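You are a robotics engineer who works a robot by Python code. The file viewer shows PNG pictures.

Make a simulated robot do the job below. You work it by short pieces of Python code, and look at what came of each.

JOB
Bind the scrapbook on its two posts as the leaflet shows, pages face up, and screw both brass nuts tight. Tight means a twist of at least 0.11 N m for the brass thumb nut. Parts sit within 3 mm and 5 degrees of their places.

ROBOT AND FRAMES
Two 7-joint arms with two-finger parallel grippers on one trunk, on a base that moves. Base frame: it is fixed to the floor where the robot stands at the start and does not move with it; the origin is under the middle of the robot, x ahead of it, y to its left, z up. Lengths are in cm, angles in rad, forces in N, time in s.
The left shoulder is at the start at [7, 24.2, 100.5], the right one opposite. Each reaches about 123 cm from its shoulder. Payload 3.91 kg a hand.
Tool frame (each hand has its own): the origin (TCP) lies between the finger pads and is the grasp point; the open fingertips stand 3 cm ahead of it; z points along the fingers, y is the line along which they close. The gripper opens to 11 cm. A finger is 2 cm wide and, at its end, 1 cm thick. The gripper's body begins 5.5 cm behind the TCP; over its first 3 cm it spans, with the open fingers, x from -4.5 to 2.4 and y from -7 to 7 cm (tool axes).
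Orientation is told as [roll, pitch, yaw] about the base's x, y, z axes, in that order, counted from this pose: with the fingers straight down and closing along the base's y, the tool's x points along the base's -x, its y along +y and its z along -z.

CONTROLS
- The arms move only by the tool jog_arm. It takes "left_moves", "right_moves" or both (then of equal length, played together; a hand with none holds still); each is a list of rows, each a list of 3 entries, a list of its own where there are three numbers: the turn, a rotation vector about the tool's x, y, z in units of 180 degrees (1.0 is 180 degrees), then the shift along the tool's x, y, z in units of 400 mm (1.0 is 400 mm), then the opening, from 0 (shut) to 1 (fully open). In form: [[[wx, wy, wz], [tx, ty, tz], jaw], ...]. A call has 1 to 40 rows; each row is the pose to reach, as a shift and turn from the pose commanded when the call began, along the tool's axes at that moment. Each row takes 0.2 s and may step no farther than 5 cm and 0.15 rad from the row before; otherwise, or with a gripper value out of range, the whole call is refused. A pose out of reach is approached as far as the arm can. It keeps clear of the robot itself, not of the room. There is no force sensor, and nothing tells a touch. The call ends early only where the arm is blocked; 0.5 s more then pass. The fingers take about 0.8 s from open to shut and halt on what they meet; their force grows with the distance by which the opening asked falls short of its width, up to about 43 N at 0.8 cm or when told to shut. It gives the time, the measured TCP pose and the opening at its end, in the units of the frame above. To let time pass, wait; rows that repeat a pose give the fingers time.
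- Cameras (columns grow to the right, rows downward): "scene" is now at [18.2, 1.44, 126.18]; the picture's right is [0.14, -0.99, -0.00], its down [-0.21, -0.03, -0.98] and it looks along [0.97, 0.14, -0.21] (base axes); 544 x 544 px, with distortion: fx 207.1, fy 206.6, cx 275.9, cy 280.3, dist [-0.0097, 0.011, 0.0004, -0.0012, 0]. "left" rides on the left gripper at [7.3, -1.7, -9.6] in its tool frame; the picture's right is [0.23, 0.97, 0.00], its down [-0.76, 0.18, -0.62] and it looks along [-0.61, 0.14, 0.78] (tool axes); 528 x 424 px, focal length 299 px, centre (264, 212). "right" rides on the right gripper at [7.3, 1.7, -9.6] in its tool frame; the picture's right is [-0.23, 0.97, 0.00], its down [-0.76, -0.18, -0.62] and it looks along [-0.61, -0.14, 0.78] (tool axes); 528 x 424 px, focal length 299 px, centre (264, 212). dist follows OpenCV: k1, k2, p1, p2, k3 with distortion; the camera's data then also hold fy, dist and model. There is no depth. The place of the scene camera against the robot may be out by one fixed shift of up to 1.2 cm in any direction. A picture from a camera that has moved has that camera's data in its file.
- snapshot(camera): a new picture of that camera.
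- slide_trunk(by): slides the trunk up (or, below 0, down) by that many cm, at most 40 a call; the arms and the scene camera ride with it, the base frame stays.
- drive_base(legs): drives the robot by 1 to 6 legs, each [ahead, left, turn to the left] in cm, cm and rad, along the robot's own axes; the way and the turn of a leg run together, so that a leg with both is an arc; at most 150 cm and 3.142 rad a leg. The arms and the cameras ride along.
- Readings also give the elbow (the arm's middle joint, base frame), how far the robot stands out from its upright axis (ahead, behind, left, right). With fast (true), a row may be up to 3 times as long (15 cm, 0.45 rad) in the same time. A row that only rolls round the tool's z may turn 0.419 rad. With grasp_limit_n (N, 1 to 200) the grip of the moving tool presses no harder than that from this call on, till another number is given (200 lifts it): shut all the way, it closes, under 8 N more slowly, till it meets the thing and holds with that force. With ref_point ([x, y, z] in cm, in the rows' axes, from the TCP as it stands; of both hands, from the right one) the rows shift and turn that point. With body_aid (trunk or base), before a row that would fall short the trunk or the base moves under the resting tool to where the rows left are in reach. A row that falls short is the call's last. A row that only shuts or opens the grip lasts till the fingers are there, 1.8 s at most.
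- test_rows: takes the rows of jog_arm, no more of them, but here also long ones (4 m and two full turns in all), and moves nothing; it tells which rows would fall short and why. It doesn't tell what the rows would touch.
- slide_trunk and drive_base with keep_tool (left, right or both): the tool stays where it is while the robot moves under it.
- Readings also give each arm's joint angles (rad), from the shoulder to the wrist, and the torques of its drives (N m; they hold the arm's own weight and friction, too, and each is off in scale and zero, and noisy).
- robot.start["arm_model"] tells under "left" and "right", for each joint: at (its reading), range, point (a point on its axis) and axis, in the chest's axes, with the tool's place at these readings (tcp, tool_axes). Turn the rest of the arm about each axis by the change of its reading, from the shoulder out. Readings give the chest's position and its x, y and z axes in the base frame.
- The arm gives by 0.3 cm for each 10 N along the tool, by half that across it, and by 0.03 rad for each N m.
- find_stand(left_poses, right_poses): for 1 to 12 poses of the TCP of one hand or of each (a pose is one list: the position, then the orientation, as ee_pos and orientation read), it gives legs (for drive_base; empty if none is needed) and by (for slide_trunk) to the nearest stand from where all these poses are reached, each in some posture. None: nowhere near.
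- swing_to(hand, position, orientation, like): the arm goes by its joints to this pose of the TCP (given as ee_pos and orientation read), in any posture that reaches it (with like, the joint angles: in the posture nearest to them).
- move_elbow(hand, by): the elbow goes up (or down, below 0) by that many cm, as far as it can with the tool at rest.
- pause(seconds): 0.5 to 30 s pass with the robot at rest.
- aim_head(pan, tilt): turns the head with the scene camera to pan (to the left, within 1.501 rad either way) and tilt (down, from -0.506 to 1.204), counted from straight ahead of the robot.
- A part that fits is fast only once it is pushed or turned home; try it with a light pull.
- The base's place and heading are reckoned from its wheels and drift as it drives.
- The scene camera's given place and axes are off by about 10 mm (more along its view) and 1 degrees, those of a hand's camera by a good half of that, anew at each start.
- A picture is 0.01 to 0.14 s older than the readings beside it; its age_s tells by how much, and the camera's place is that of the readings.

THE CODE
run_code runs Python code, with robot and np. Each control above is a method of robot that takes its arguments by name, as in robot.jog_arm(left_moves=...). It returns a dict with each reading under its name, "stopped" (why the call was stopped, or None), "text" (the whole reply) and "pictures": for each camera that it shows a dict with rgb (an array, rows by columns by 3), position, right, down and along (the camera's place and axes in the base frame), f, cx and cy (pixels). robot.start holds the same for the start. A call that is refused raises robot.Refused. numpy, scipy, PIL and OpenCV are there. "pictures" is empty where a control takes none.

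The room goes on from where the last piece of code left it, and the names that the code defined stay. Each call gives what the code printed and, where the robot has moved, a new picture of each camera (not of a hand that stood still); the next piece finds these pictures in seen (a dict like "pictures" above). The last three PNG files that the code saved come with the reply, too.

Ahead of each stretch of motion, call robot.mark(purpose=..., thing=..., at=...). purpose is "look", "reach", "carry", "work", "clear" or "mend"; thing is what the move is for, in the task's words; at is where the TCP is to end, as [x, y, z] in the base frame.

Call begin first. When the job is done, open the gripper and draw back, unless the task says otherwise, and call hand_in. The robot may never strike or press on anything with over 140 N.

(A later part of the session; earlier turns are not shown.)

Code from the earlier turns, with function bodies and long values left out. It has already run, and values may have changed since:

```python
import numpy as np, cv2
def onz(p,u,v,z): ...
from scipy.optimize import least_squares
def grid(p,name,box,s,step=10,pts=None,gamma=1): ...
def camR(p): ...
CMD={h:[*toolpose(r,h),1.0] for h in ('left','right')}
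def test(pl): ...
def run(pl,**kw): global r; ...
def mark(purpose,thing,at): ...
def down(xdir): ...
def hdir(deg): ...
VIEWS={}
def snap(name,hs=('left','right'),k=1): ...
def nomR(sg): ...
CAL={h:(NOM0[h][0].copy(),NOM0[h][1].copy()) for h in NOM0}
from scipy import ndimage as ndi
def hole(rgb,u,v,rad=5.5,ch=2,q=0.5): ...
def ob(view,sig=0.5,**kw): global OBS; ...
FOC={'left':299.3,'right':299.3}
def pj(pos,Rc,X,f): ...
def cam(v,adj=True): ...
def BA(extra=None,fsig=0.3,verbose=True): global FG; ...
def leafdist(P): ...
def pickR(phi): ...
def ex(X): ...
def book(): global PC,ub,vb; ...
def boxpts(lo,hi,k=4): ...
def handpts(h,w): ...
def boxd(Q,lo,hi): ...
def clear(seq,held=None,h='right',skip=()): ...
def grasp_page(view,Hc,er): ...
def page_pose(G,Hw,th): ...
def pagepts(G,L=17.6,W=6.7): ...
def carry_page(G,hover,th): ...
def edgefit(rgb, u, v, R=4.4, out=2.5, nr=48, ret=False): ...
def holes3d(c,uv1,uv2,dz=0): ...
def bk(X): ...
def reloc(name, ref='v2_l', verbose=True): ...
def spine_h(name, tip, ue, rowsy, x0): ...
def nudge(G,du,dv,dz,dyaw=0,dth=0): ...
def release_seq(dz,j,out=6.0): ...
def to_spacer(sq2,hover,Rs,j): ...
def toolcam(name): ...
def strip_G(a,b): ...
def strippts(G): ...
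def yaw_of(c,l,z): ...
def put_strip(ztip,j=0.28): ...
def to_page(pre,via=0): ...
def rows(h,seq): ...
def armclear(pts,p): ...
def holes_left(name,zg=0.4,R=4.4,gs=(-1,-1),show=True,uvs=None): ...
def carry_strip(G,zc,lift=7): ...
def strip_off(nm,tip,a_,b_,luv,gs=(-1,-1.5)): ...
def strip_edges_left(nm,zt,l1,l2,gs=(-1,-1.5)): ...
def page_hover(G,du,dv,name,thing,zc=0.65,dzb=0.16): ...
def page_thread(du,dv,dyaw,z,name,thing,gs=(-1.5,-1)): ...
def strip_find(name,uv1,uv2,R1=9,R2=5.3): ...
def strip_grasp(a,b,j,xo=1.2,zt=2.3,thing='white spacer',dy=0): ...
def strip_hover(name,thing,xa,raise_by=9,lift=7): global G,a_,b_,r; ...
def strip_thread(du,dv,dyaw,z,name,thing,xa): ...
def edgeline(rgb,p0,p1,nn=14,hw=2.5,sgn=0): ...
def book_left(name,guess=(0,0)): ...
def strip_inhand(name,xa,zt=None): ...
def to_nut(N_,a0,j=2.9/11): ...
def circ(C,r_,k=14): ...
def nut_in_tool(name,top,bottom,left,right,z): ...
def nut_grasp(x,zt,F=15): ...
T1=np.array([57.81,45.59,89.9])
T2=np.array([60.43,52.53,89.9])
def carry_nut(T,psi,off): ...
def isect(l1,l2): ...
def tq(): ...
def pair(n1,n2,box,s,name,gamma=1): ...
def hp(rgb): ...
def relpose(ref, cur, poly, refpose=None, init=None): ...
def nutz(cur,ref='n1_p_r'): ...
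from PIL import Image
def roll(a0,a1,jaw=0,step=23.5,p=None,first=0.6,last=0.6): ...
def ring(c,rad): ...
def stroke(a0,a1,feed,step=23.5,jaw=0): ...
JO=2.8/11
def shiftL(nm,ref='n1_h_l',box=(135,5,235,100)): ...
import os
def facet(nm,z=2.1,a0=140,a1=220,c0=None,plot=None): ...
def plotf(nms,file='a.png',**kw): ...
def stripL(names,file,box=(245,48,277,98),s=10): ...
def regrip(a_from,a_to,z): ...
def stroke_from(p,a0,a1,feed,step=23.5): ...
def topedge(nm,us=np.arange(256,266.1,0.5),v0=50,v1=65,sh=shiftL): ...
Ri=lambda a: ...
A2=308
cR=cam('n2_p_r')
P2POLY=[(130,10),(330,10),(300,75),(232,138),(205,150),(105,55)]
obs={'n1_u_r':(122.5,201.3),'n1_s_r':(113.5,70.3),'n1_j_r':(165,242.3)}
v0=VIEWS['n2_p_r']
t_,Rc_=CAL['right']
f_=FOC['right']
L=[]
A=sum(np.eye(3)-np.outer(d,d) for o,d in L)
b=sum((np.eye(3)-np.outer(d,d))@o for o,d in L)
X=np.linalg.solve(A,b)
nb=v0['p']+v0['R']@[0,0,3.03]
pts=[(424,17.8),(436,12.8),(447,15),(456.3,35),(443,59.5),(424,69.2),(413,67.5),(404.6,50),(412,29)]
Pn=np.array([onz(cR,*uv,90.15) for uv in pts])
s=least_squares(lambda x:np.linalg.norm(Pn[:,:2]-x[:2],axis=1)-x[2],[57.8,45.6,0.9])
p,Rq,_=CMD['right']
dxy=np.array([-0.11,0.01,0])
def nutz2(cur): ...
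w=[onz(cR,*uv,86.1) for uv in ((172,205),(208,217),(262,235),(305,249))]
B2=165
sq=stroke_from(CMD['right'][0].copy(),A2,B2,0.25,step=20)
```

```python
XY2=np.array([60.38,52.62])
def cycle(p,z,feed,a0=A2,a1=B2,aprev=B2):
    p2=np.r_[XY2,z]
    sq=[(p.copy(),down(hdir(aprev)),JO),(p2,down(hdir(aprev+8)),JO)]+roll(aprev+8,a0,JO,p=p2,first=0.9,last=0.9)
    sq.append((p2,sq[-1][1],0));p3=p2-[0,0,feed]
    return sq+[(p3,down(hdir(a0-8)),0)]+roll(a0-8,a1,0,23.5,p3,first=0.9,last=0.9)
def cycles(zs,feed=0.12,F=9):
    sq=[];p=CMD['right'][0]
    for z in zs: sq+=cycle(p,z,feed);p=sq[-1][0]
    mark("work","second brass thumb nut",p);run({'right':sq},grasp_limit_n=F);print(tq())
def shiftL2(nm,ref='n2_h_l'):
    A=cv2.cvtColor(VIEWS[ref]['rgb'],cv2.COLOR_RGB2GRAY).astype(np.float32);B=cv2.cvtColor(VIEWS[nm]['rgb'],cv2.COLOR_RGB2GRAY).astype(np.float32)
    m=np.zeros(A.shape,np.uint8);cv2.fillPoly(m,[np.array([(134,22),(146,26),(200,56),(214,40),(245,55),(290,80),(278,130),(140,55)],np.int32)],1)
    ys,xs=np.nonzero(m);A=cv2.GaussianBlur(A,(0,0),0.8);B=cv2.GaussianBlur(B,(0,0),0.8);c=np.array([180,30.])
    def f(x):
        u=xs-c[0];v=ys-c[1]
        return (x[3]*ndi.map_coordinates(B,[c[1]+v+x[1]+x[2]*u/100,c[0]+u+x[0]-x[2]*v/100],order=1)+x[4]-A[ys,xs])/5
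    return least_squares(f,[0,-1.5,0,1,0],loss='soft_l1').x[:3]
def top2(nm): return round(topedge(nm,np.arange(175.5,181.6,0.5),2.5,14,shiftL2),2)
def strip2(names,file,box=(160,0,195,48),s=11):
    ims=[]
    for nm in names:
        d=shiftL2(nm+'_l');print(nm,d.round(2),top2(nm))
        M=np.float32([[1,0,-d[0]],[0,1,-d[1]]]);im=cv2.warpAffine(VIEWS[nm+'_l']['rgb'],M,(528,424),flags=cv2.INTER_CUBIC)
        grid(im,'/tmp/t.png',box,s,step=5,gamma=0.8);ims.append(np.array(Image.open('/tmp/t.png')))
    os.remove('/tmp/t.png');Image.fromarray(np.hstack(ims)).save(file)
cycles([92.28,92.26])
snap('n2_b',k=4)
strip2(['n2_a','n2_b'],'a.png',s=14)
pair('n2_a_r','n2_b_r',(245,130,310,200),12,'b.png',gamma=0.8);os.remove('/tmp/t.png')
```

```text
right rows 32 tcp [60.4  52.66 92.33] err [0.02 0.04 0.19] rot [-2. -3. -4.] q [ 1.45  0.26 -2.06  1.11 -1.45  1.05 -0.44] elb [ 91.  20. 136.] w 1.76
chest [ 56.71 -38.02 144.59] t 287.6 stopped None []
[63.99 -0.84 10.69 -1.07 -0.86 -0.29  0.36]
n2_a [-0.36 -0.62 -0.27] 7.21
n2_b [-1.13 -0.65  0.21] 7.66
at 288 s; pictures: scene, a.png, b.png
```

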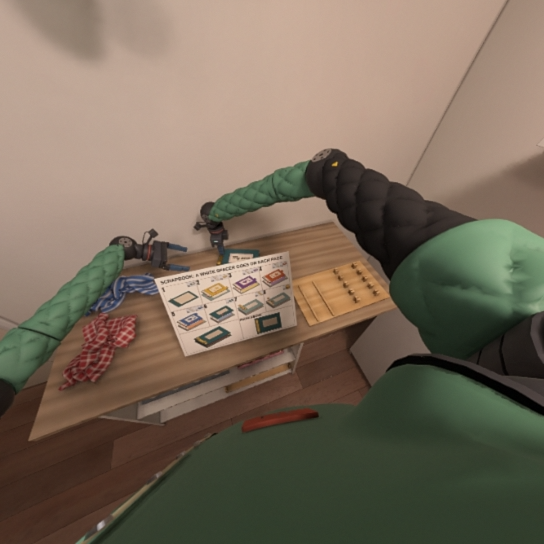

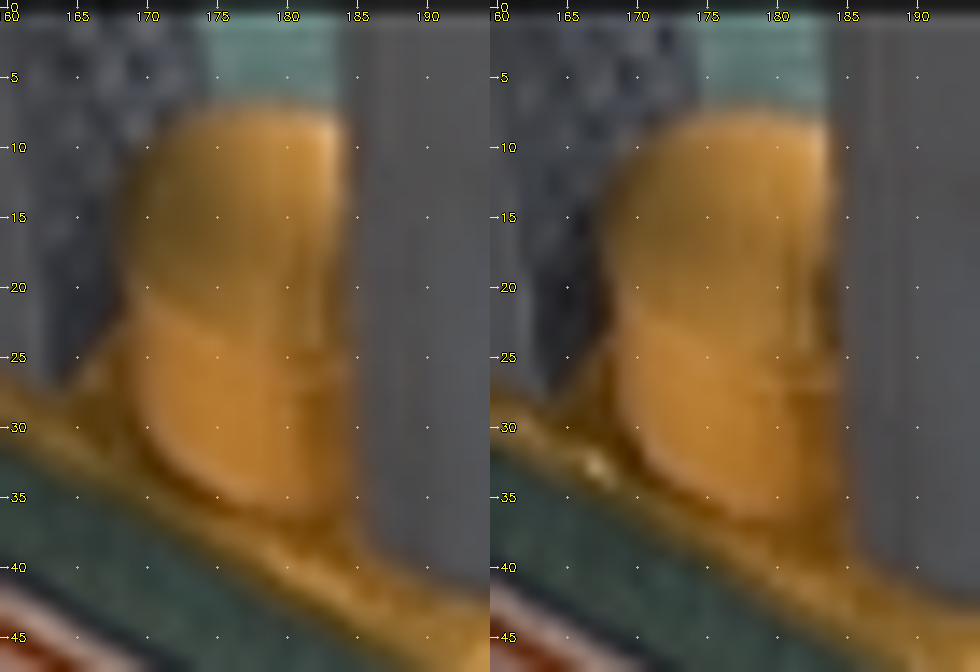

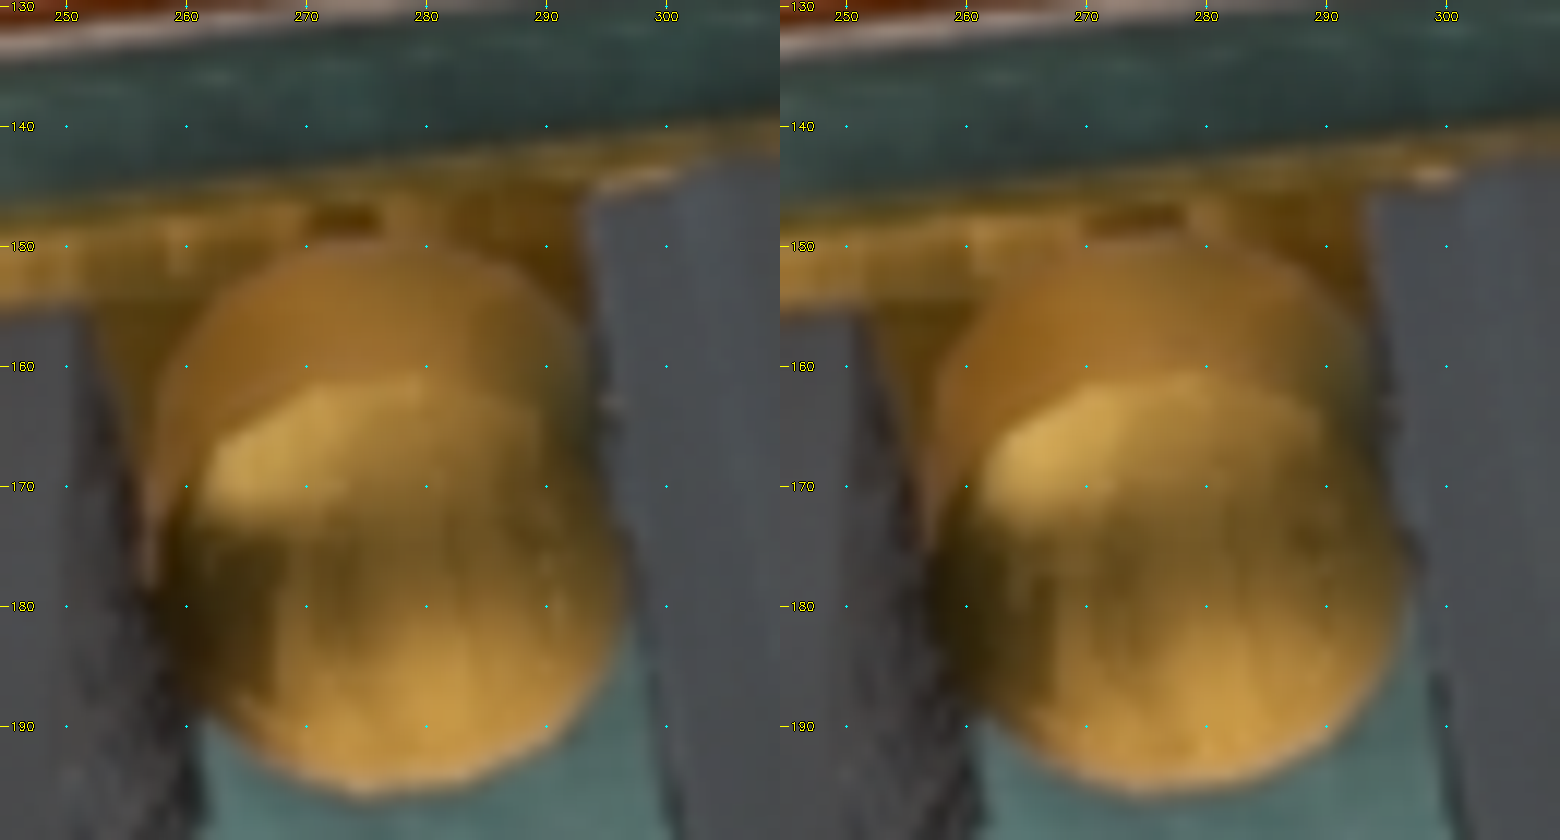

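```python
cycles([92.24,92.22],feed=0.15)
snap('n2_c',k=4);print(top2('n2_c'),shiftL2('n2_c_l'))
d=shiftL2('n2_c_l');assert abs(d[2])<2 and top2('n2_c')>top2('n2_b')+0.25
cycles([92.2,92.18],feed=0.15)
snap('n2_d',k=4)
strip2(['n2_a','n2_b','n2_c','n2_d'],'a.png',s=11)
pair('n2_c_r','n2_d_r',(245,130,310,200),12,'b.png',gamma=0.8);os.remove('/tmp/t.png')
```

```text
right rows 32 tcp [60.44 52.58 92.45] err [ 0.06 -0.04  0.38] rot [-2. -0.  2.] q [ 1.45  0.26 -2.06  1.12 -1.45  1.05 -0.45] elb [ 91.  20. 137.] w 1.7
chest [ 56.68 -38.06 144.63] t 297.4 stopped None []
[59.01 -2.15 10.61 -0.29 -0.46 -0.22  0.16]
8.23 [-0.1  -1.59  0.06]
right rows 32 tcp [60.39 52.59 92.23] err [ 0.01 -0.03  0.2 ] rot [-3. -2. -2.] q [ 1.45  0.26 -2.05  1.11 -1.46  1.05 -0.44] elb [ 91.  20. 136.] w 1.74
chest [ 56.85 -38.06 144.71] t 308.1 stopped None []
[59.13 -1.43 11.09  0.75 -0.47 -0.48  0.4 ]
n2_a [-0.36 -0.62 -0.27] 7.21
n2_b [-1.13 -0.65  0.21] 7.66
n2_c [-0.1  -1.59  0.06] 8.23
n2_d [-0.37 -0.93  0.21] 9.37
at 308 s; pictures: scene, a.png, b.png
```

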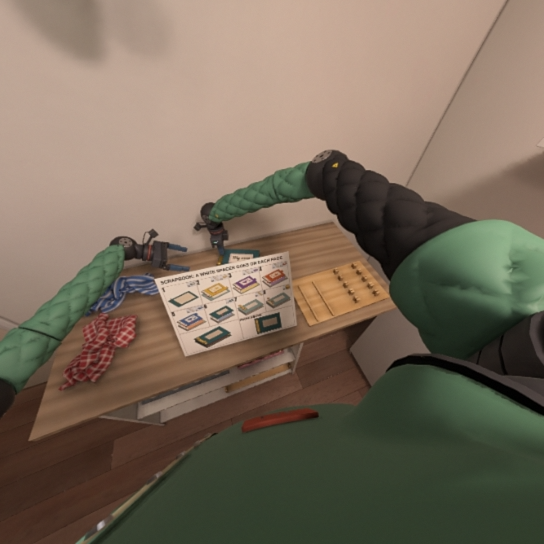

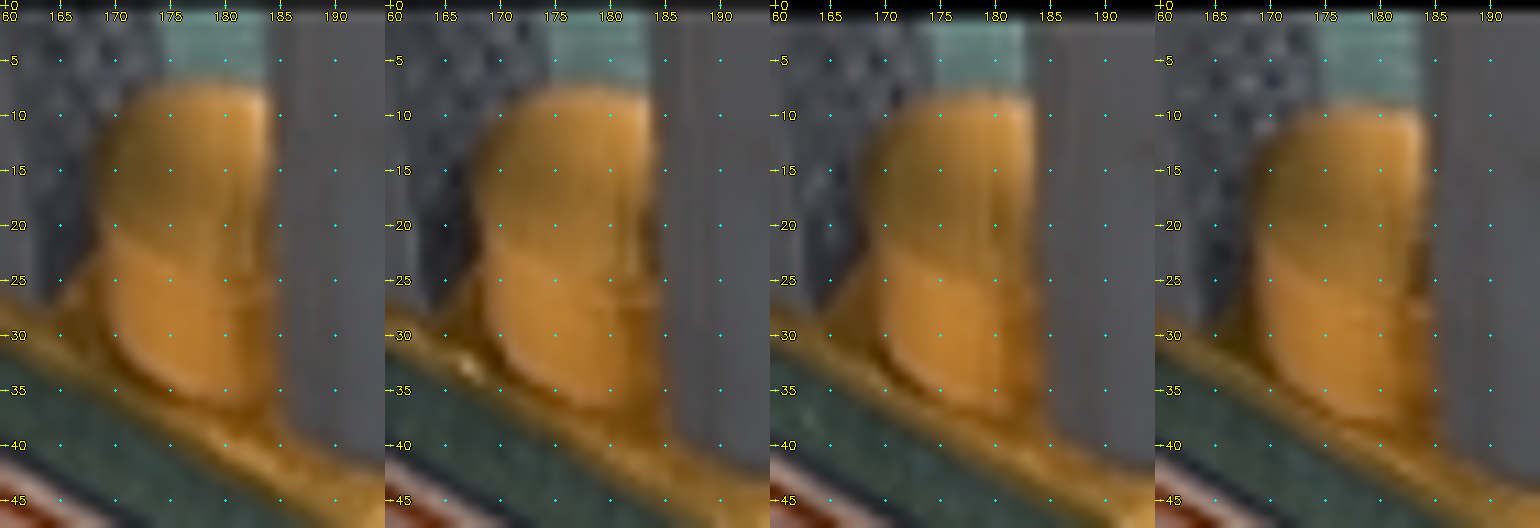

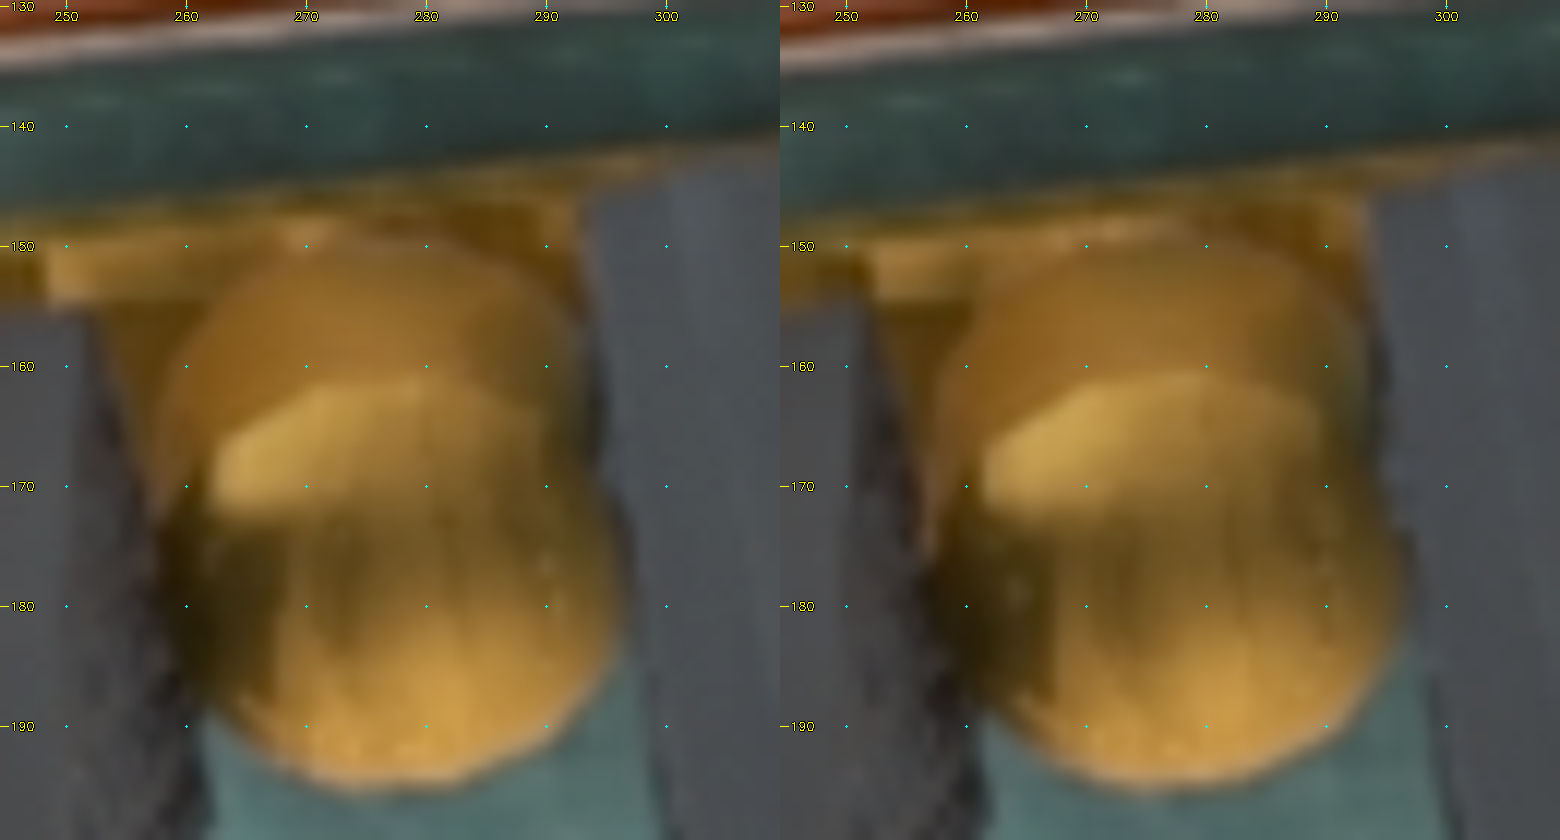

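```python
cycles([92.18],feed=0.25,F=16)
snap('n2_e',k=8)
strip2(['n2_c','n2_d','n2_e'],'a.png',s=11)
plotf(['n2_a','n2_b','n2_c','n2_d','n2_e'],'c.png',a0=140)
pair('n2_d_r','n2_e_r',(245,130,310,200),12,'b.png',gamma=0.8);os.remove('/tmp/t.png')
```

```text
right rows 16 tcp [60.33 52.61 92.22] err [-0.05 -0.01  0.29] rot [ 6. -3. -1.] q [ 1.45  0.26 -2.05  1.12 -1.46  1.04 -0.43] elb [ 92.  20. 136.] w 1.74
chest [ 56.76 -37.95 144.53] t 313.6 stopped None []
[58.88  0.45  9.09  0.67 -0.55  0.17  0.2 ]
n2_c [-0.1  -1.59  0.06] 8.23
n2_d [-0.37 -0.93  0.21] 9.37
n2_e [-0.2  -1.1   0.23] 9.71
n2_a_r [-0.04 -0.01] [(10, 0.0024, 34.8, 0.0068), (12, 0.004, 28.8, 0.0065), (14, 0.0018, 25.7, 0.0069), (16, 0.0017, 6.2, 0.0069)]
n2_b_r [-0.04 -0.02] [(10, 0.0051, 34.2, 0.0053), (12, 0.0023, 28.8, 0.0062), (14, 0.0015, 14.8, 0.0063), (16, 0.0021, 13.7, 0.0062)]
n2_c_r [-0.03 -0.  ] [(10, 0.0031, 0.3, 0.0078), (12, 0.0007, 5.0, 0.0081), (14, 0.0025, 7.4, 0.0079), (16, 0.0028, 6.3, 0.0079)]
n2_d_r [-0.03 -0.01] [(10, 0.0028, 25.3, 0.0065), (12, 0.0025, 17.6, 0.0065), (14, 0.0017, 14.7, 0.0066), (16, 0.0014, 17.3, 0.0067)]
n2_e_r [-0.1  -0.01] [(10, 0.0035, 28.1, 0.0061), (12, 0.0023, 24.2, 0.0063), (14, 0.0017, 0.7, 0.0064), (16, 0.0046, 2.4, 0.0057)]
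at 314 s; pictures: scene, a.png, c.png, b.png
```

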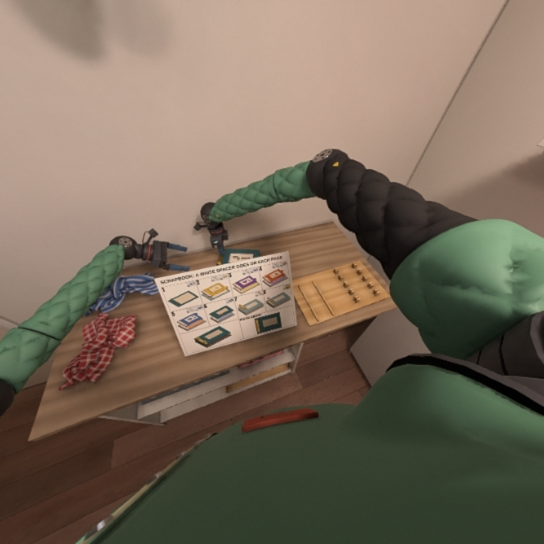

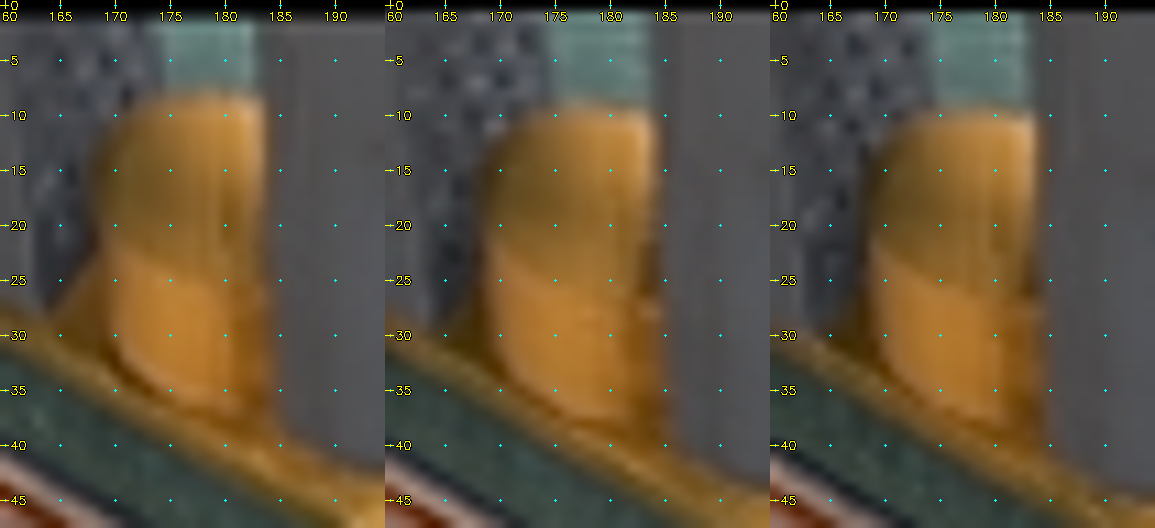

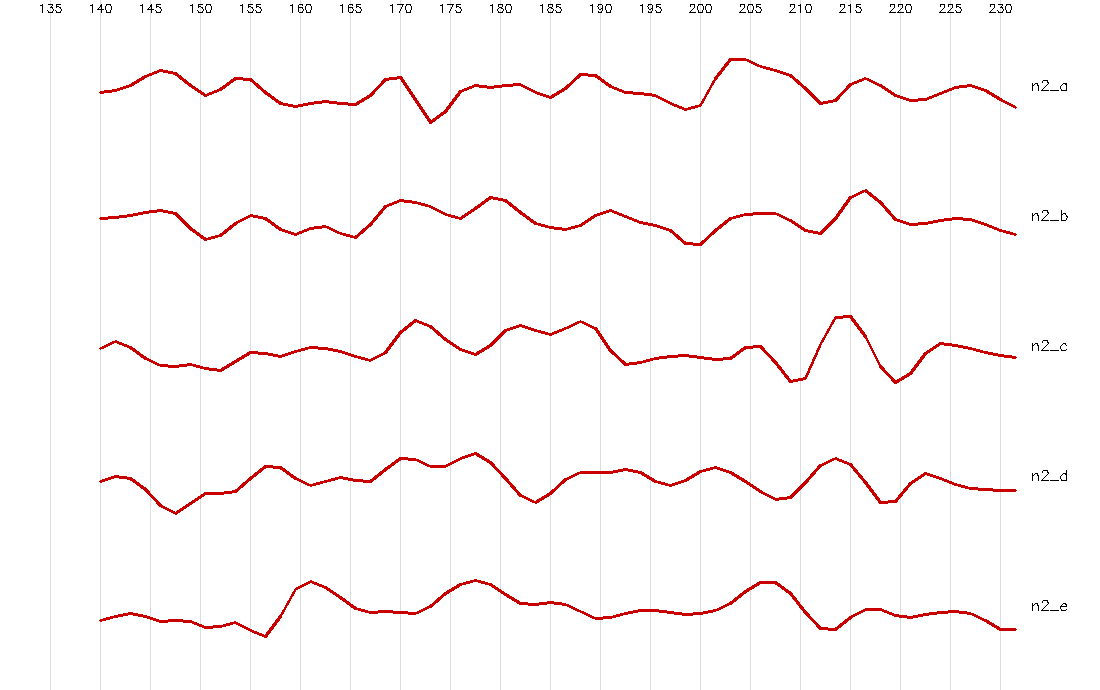

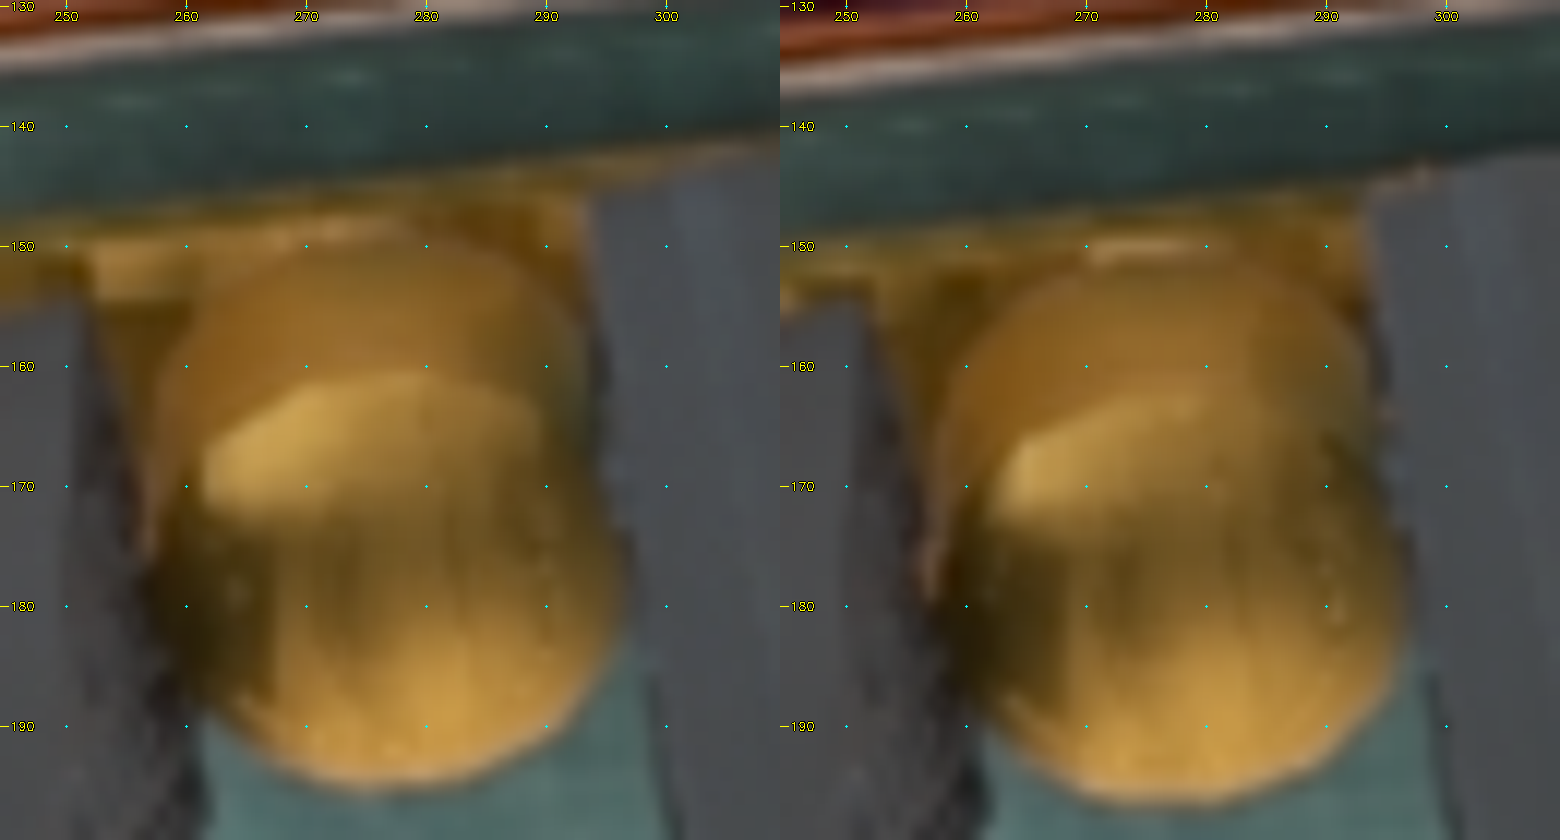

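```python
cycles([92.18],feed=0.25,F=16)
snap('n2_f',k=8)
strip2(['n2_d','n2_e','n2_f'],'a.png',s=11)
pair('n2_e_r','n2_f_r',(245,130,310,200),12,'b.png',gamma=0.8);os.remove('/tmp/t.png')
```

```text
right rows 16 tcp [60.34 52.61 92.25] err [-0.04 -0.01  0.32] rot [ 3. -7. -1.] q [ 1.45  0.26 -2.05  1.12 -1.47  1.06 -0.43] elb [ 91.  20. 136.] w 1.75
chest [ 56.78 -38.01 144.4 ] t 319.1 stopped None []
[58.94 -2.28 11.7   0.81 -0.2  -0.14  0.33]
n2_d [-0.37 -0.93  0.21] 9.37
n2_e [-0.2  -1.1   0.23] 9.71
n2_f [-0.28 -1.07  0.2 ] 10.03
at 319 s; pictures: scene, a.png, b.png
```

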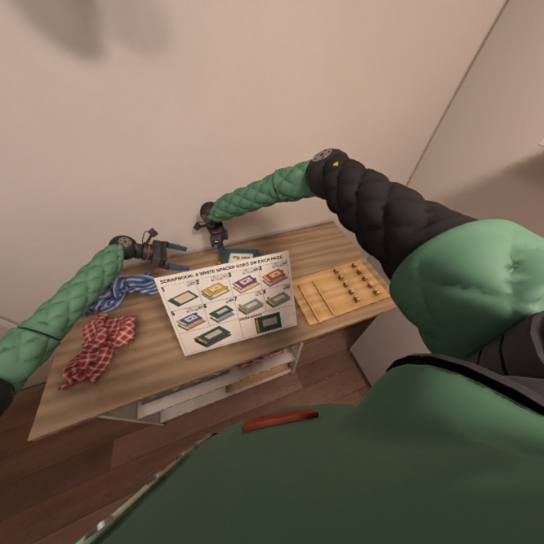

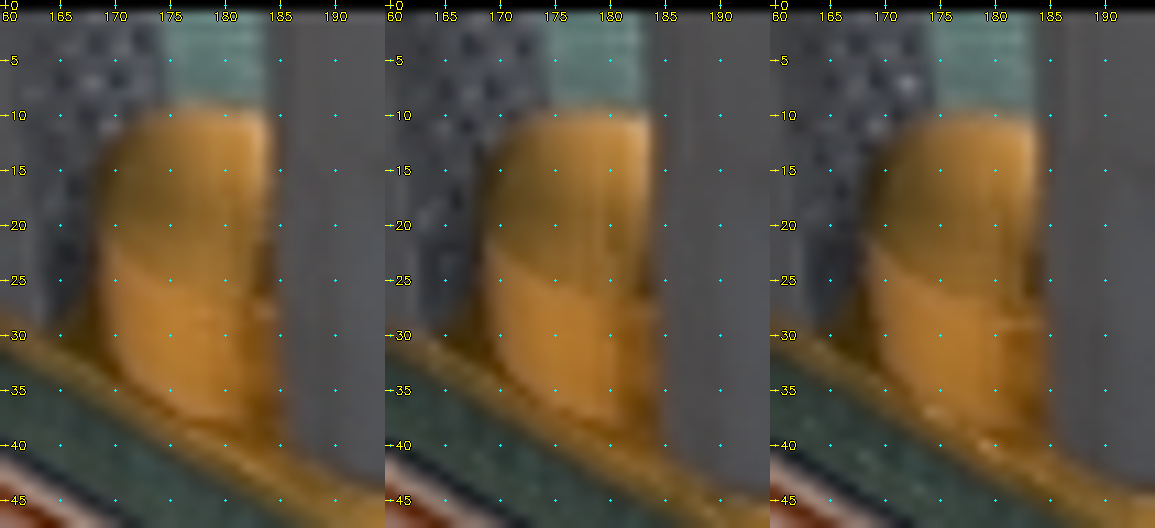

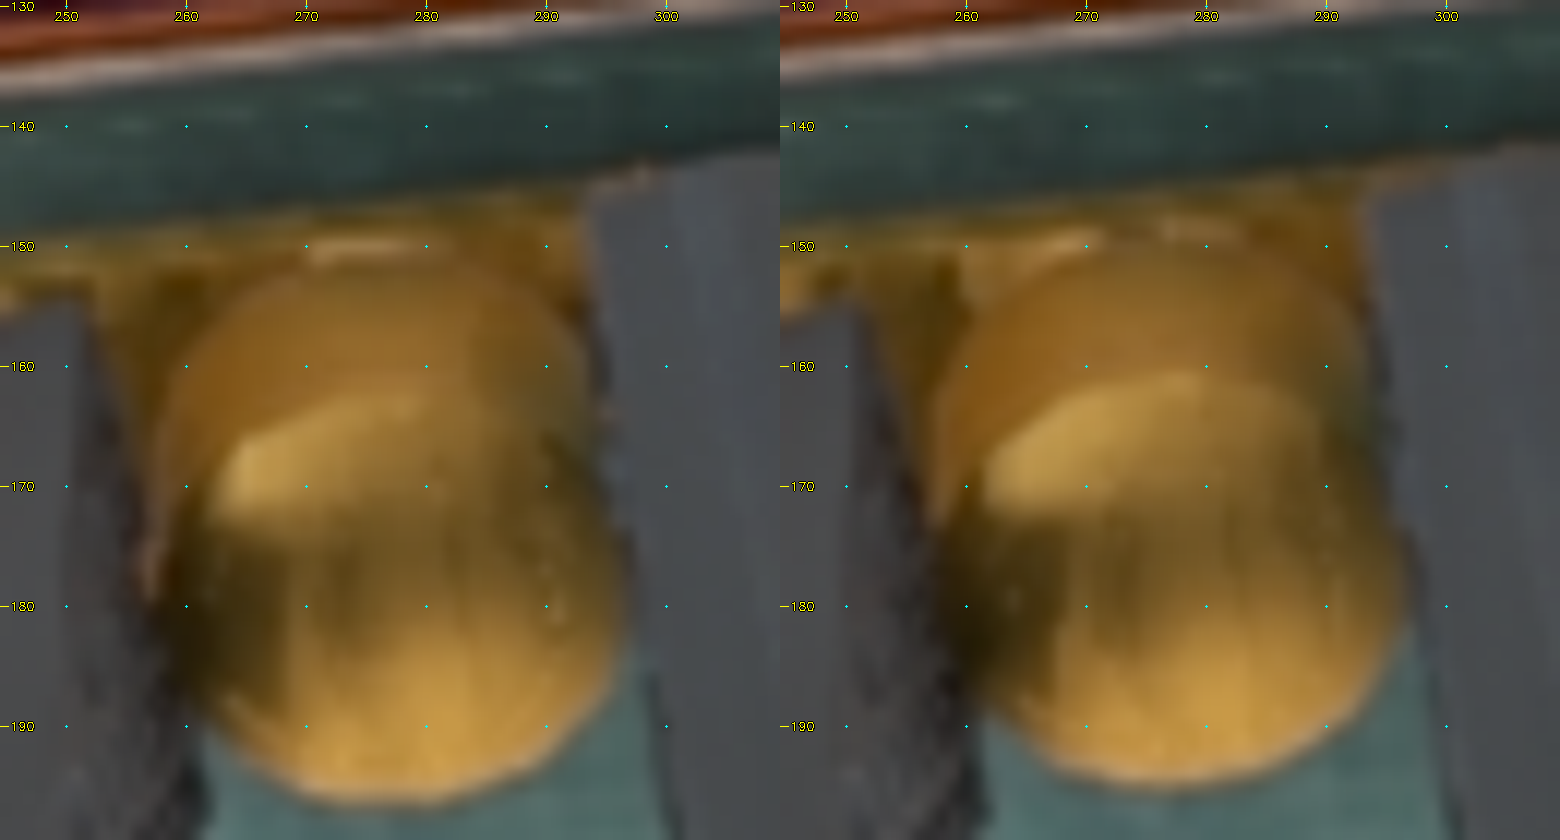

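```python
cycles([92.16],feed=0.25,F=16)
snap('n2_i',k=8)
strip2(['n2_e','n2_f','n2_i'],'a.png',s=11)
pair('n2_f_r','n2_i_r',(245,130,310,200),12,'b.png',gamma=0.8);os.remove('/tmp/t.png')
```

```text
right rows 16 tcp [60.38 52.59 92.24] err [-0.   -0.03  0.33] rot [ 8. -0. -4.] q [ 1.45  0.26 -2.06  1.12 -1.46  1.04 -0.43] elb [ 92.  20. 136.] w 1.75
chest [ 56.77 -38.04 144.67] t 324.8 stopped None []
[57.09  0.53  9.06 -0.18 -0.43  0.25  0.29]
n2_e [-0.2  -1.1   0.23] 9.71
n2_f [-0.28 -1.07  0.2 ] 10.03
n2_i [-0.67 -0.95  0.22] 10.33
at 325 s; pictures: scene, a.png, b.png
```

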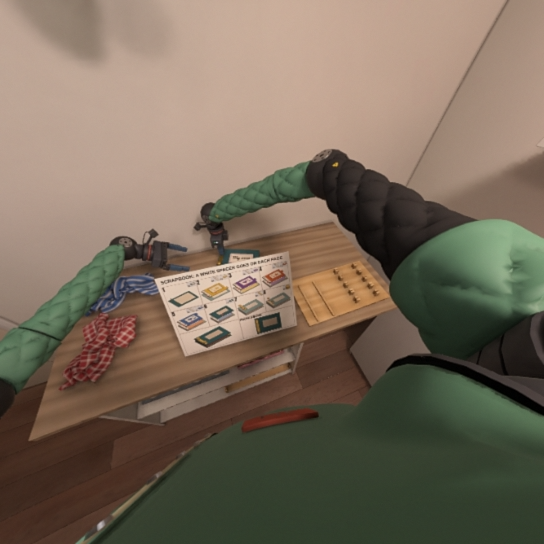

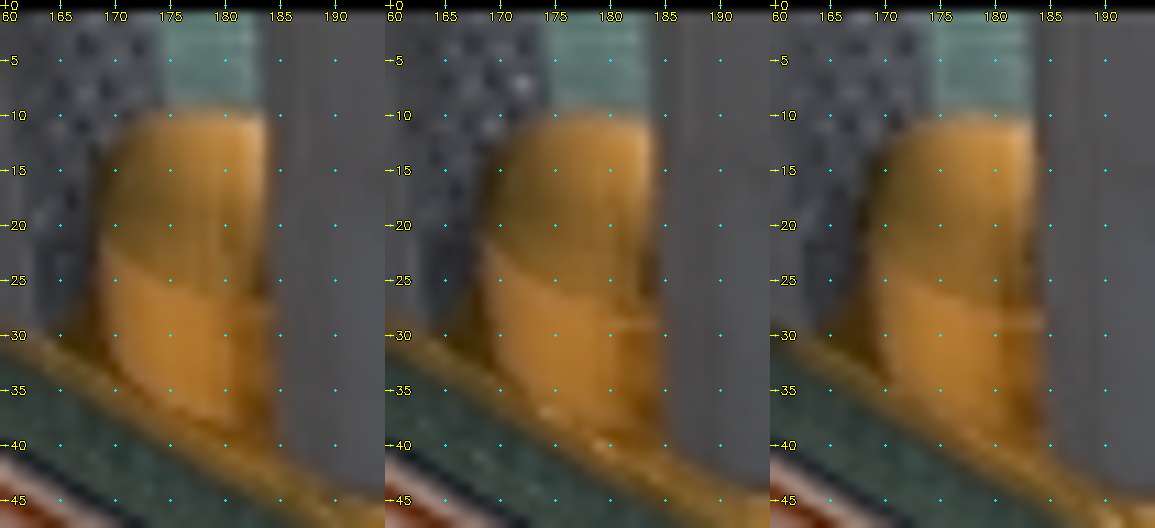

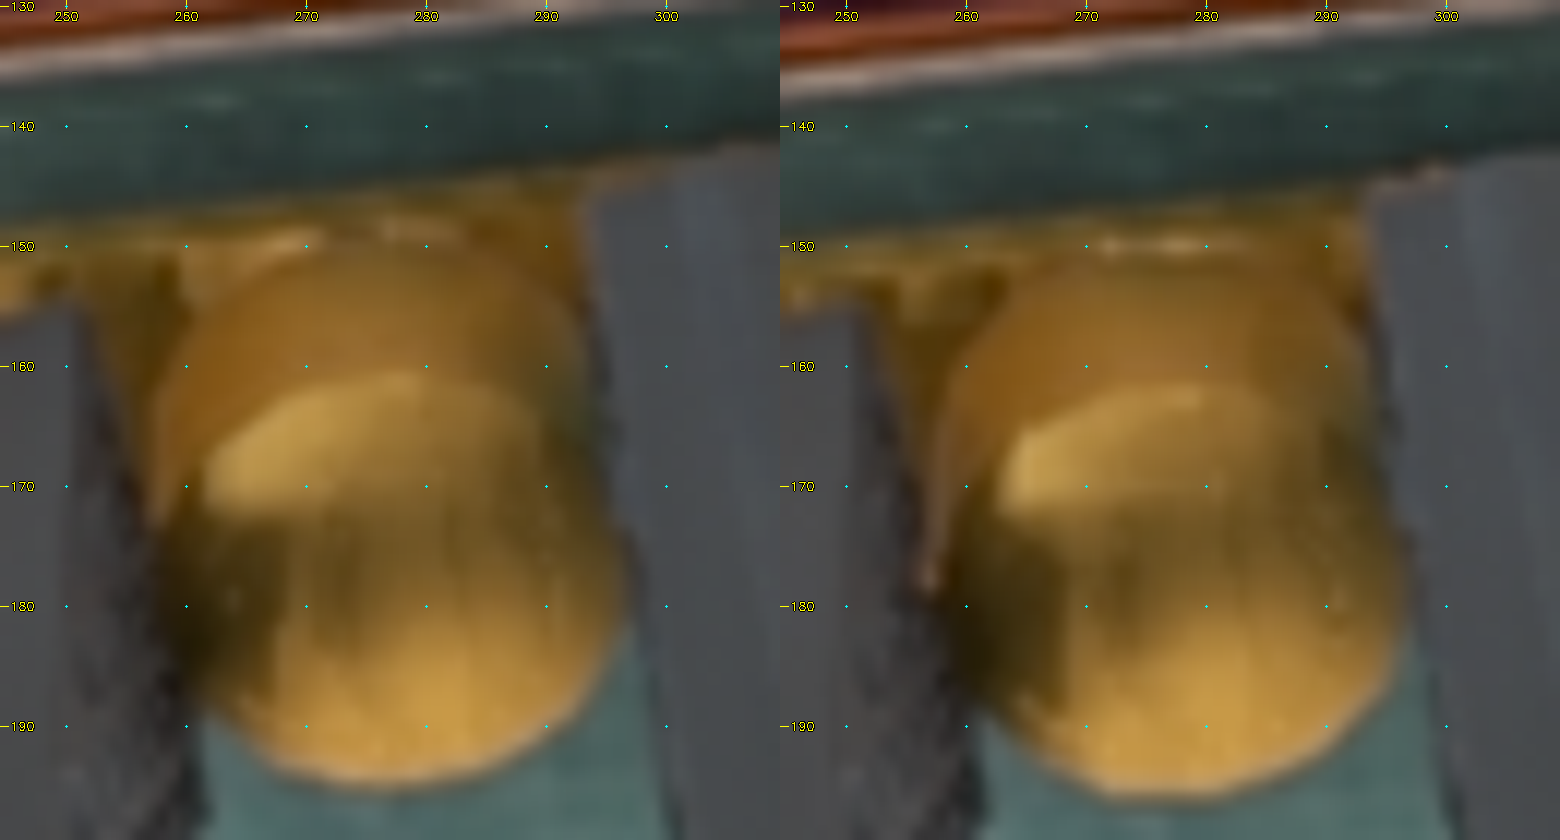

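```python
cycles([92.14],feed=0.25,F=16)
snap('n2_j',k=8)
strip2(['n2_f','n2_i','n2_j'],'a.png',s=11)
pair('n2_i_r','n2_j_r',(245,130,310,200),12,'b.png',gamma=0.8);os.remove('/tmp/t.png')
```

```text
right rows 16 tcp [60.41 52.48 92.14] err [ 0.03 -0.14  0.25] rot [ 3. -5. -2.] q [ 1.45  0.26 -2.06  1.12 -1.46  1.05 -0.43] elb [ 91.  21. 136.] w 1.71
chest [ 56.73 -37.95 144.33] t 331.1 stopped None []
[61.68 -1.5  12.02  0.53 -0.36 -0.21  0.18]
n2_f [-0.28 -1.07  0.2 ] 10.03
n2_i [-0.67 -0.95  0.22] 10.33
n2_j [-0.31 -1.3   0.76] 10.21
at 331 s; pictures: scene, a.png, b.png
```

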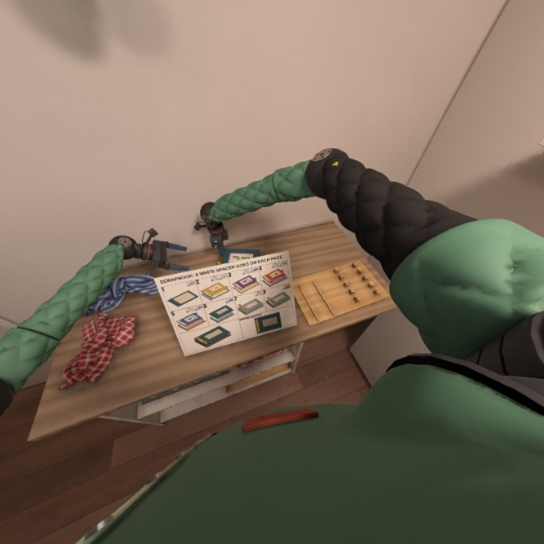

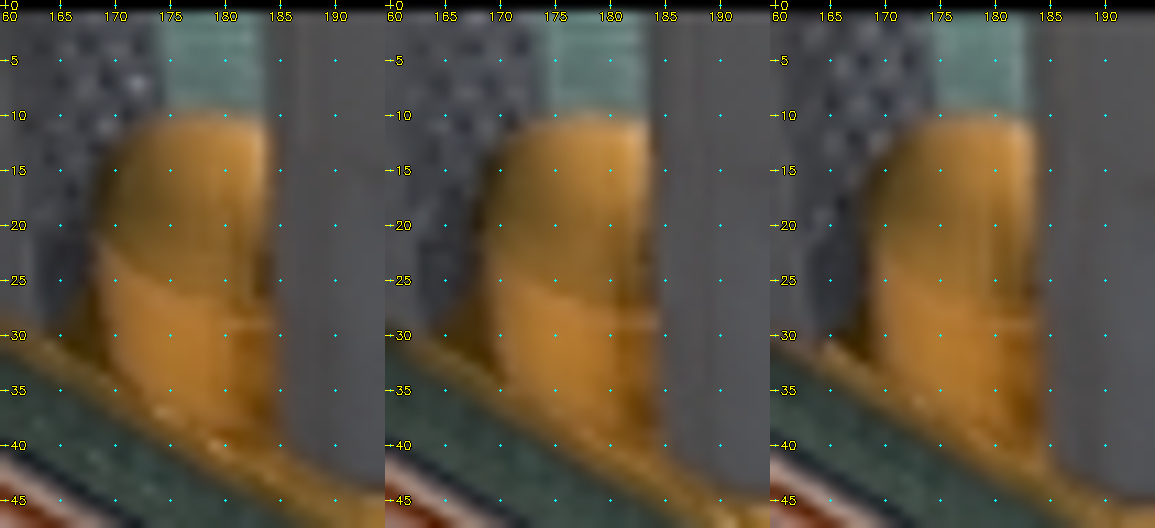

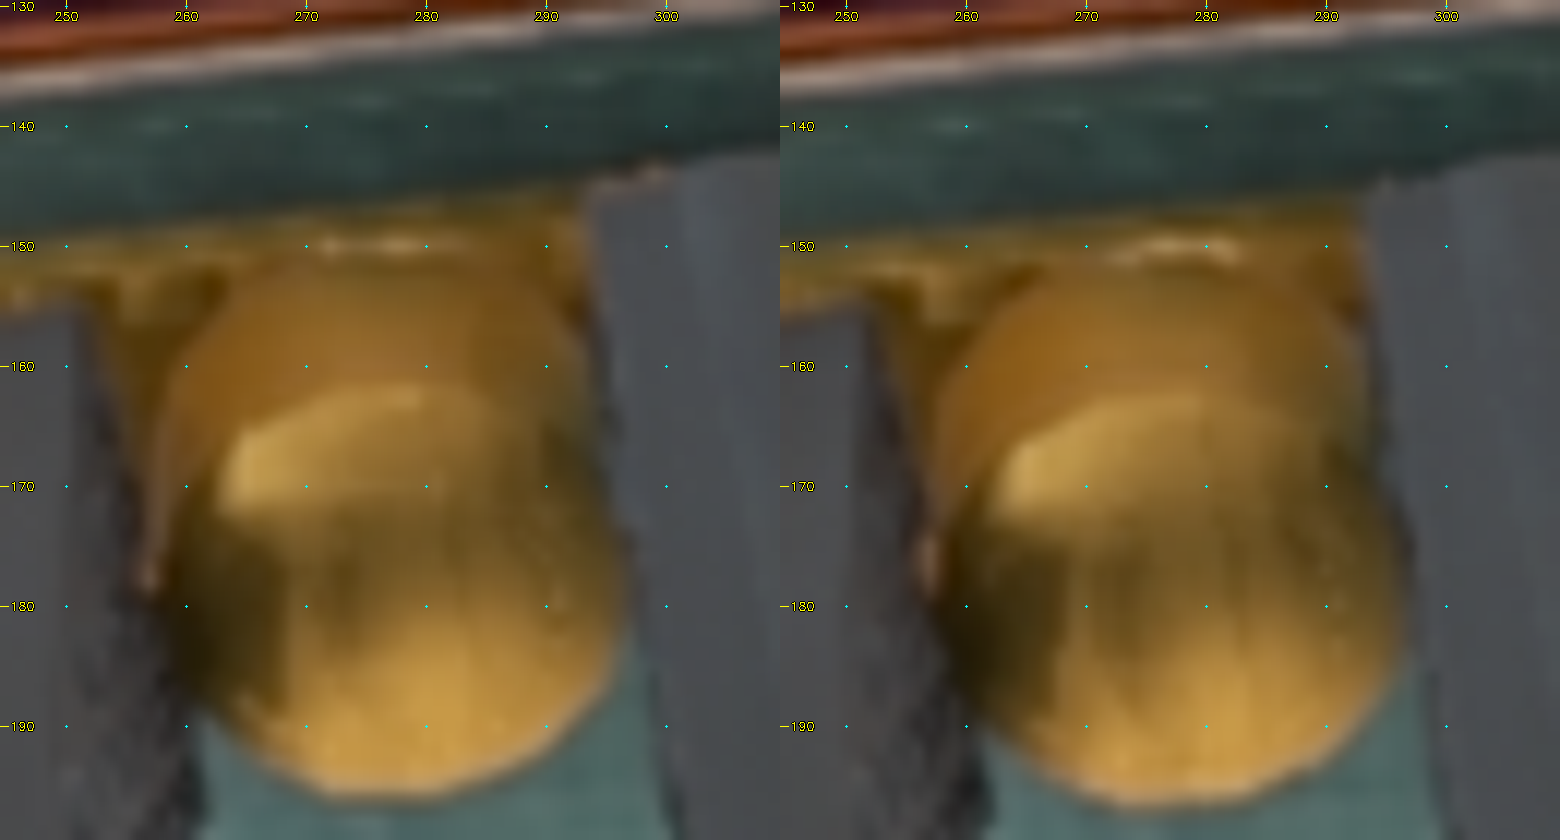

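```python
p=CMD['right'][0].copy();p2=np.r_[XY2,92.22];p3=p2-[0,0,0.33]
D=lambda a: down(hdir(a))
sq=[(p,D(165),JO),(p2,D(173),JO),(p2,D(190),JO),(p2,D(204),JO),(p2,D(204),0),(p3,D(201),0),(p3,D(193),0),(p3,D(185),0),(p3,D(178),0)]
mark("work","second brass thumb nut",p3)
run({'right':sq},grasp_limit_n=26);print(tq())
snap('n2_k',k=8);d=shiftL2('n2_k_l');print(d,top2('n2_k'))
pair('n2_j_r','n2_k_r',(245,130,310,200),12,'b.png',gamma=0.8)
pair('n2_j_l','n2_k_l',(130,0,330,140),4,'c.png');os.remove('/tmp/t.png')
```

```text
right rows 9 tcp [60.3  52.61 92.32] err [-0.08 -0.01  0.43] rot [ 6. -6.  8.] q [ 1.44  0.26 -2.04  1.12 -1.47  1.06 -0.67] elb [ 92.  20. 136.] w 1.72
chest [ 56.79 -37.97 144.5 ] t 334.6 stopped None []
[58.46 -0.69  8.78  0.33 -0.38 -0.14  0.42]
[-0.32 -1.23  0.79] 10.12
at 335 s; pictures: scene, right, b.png, c.png
```

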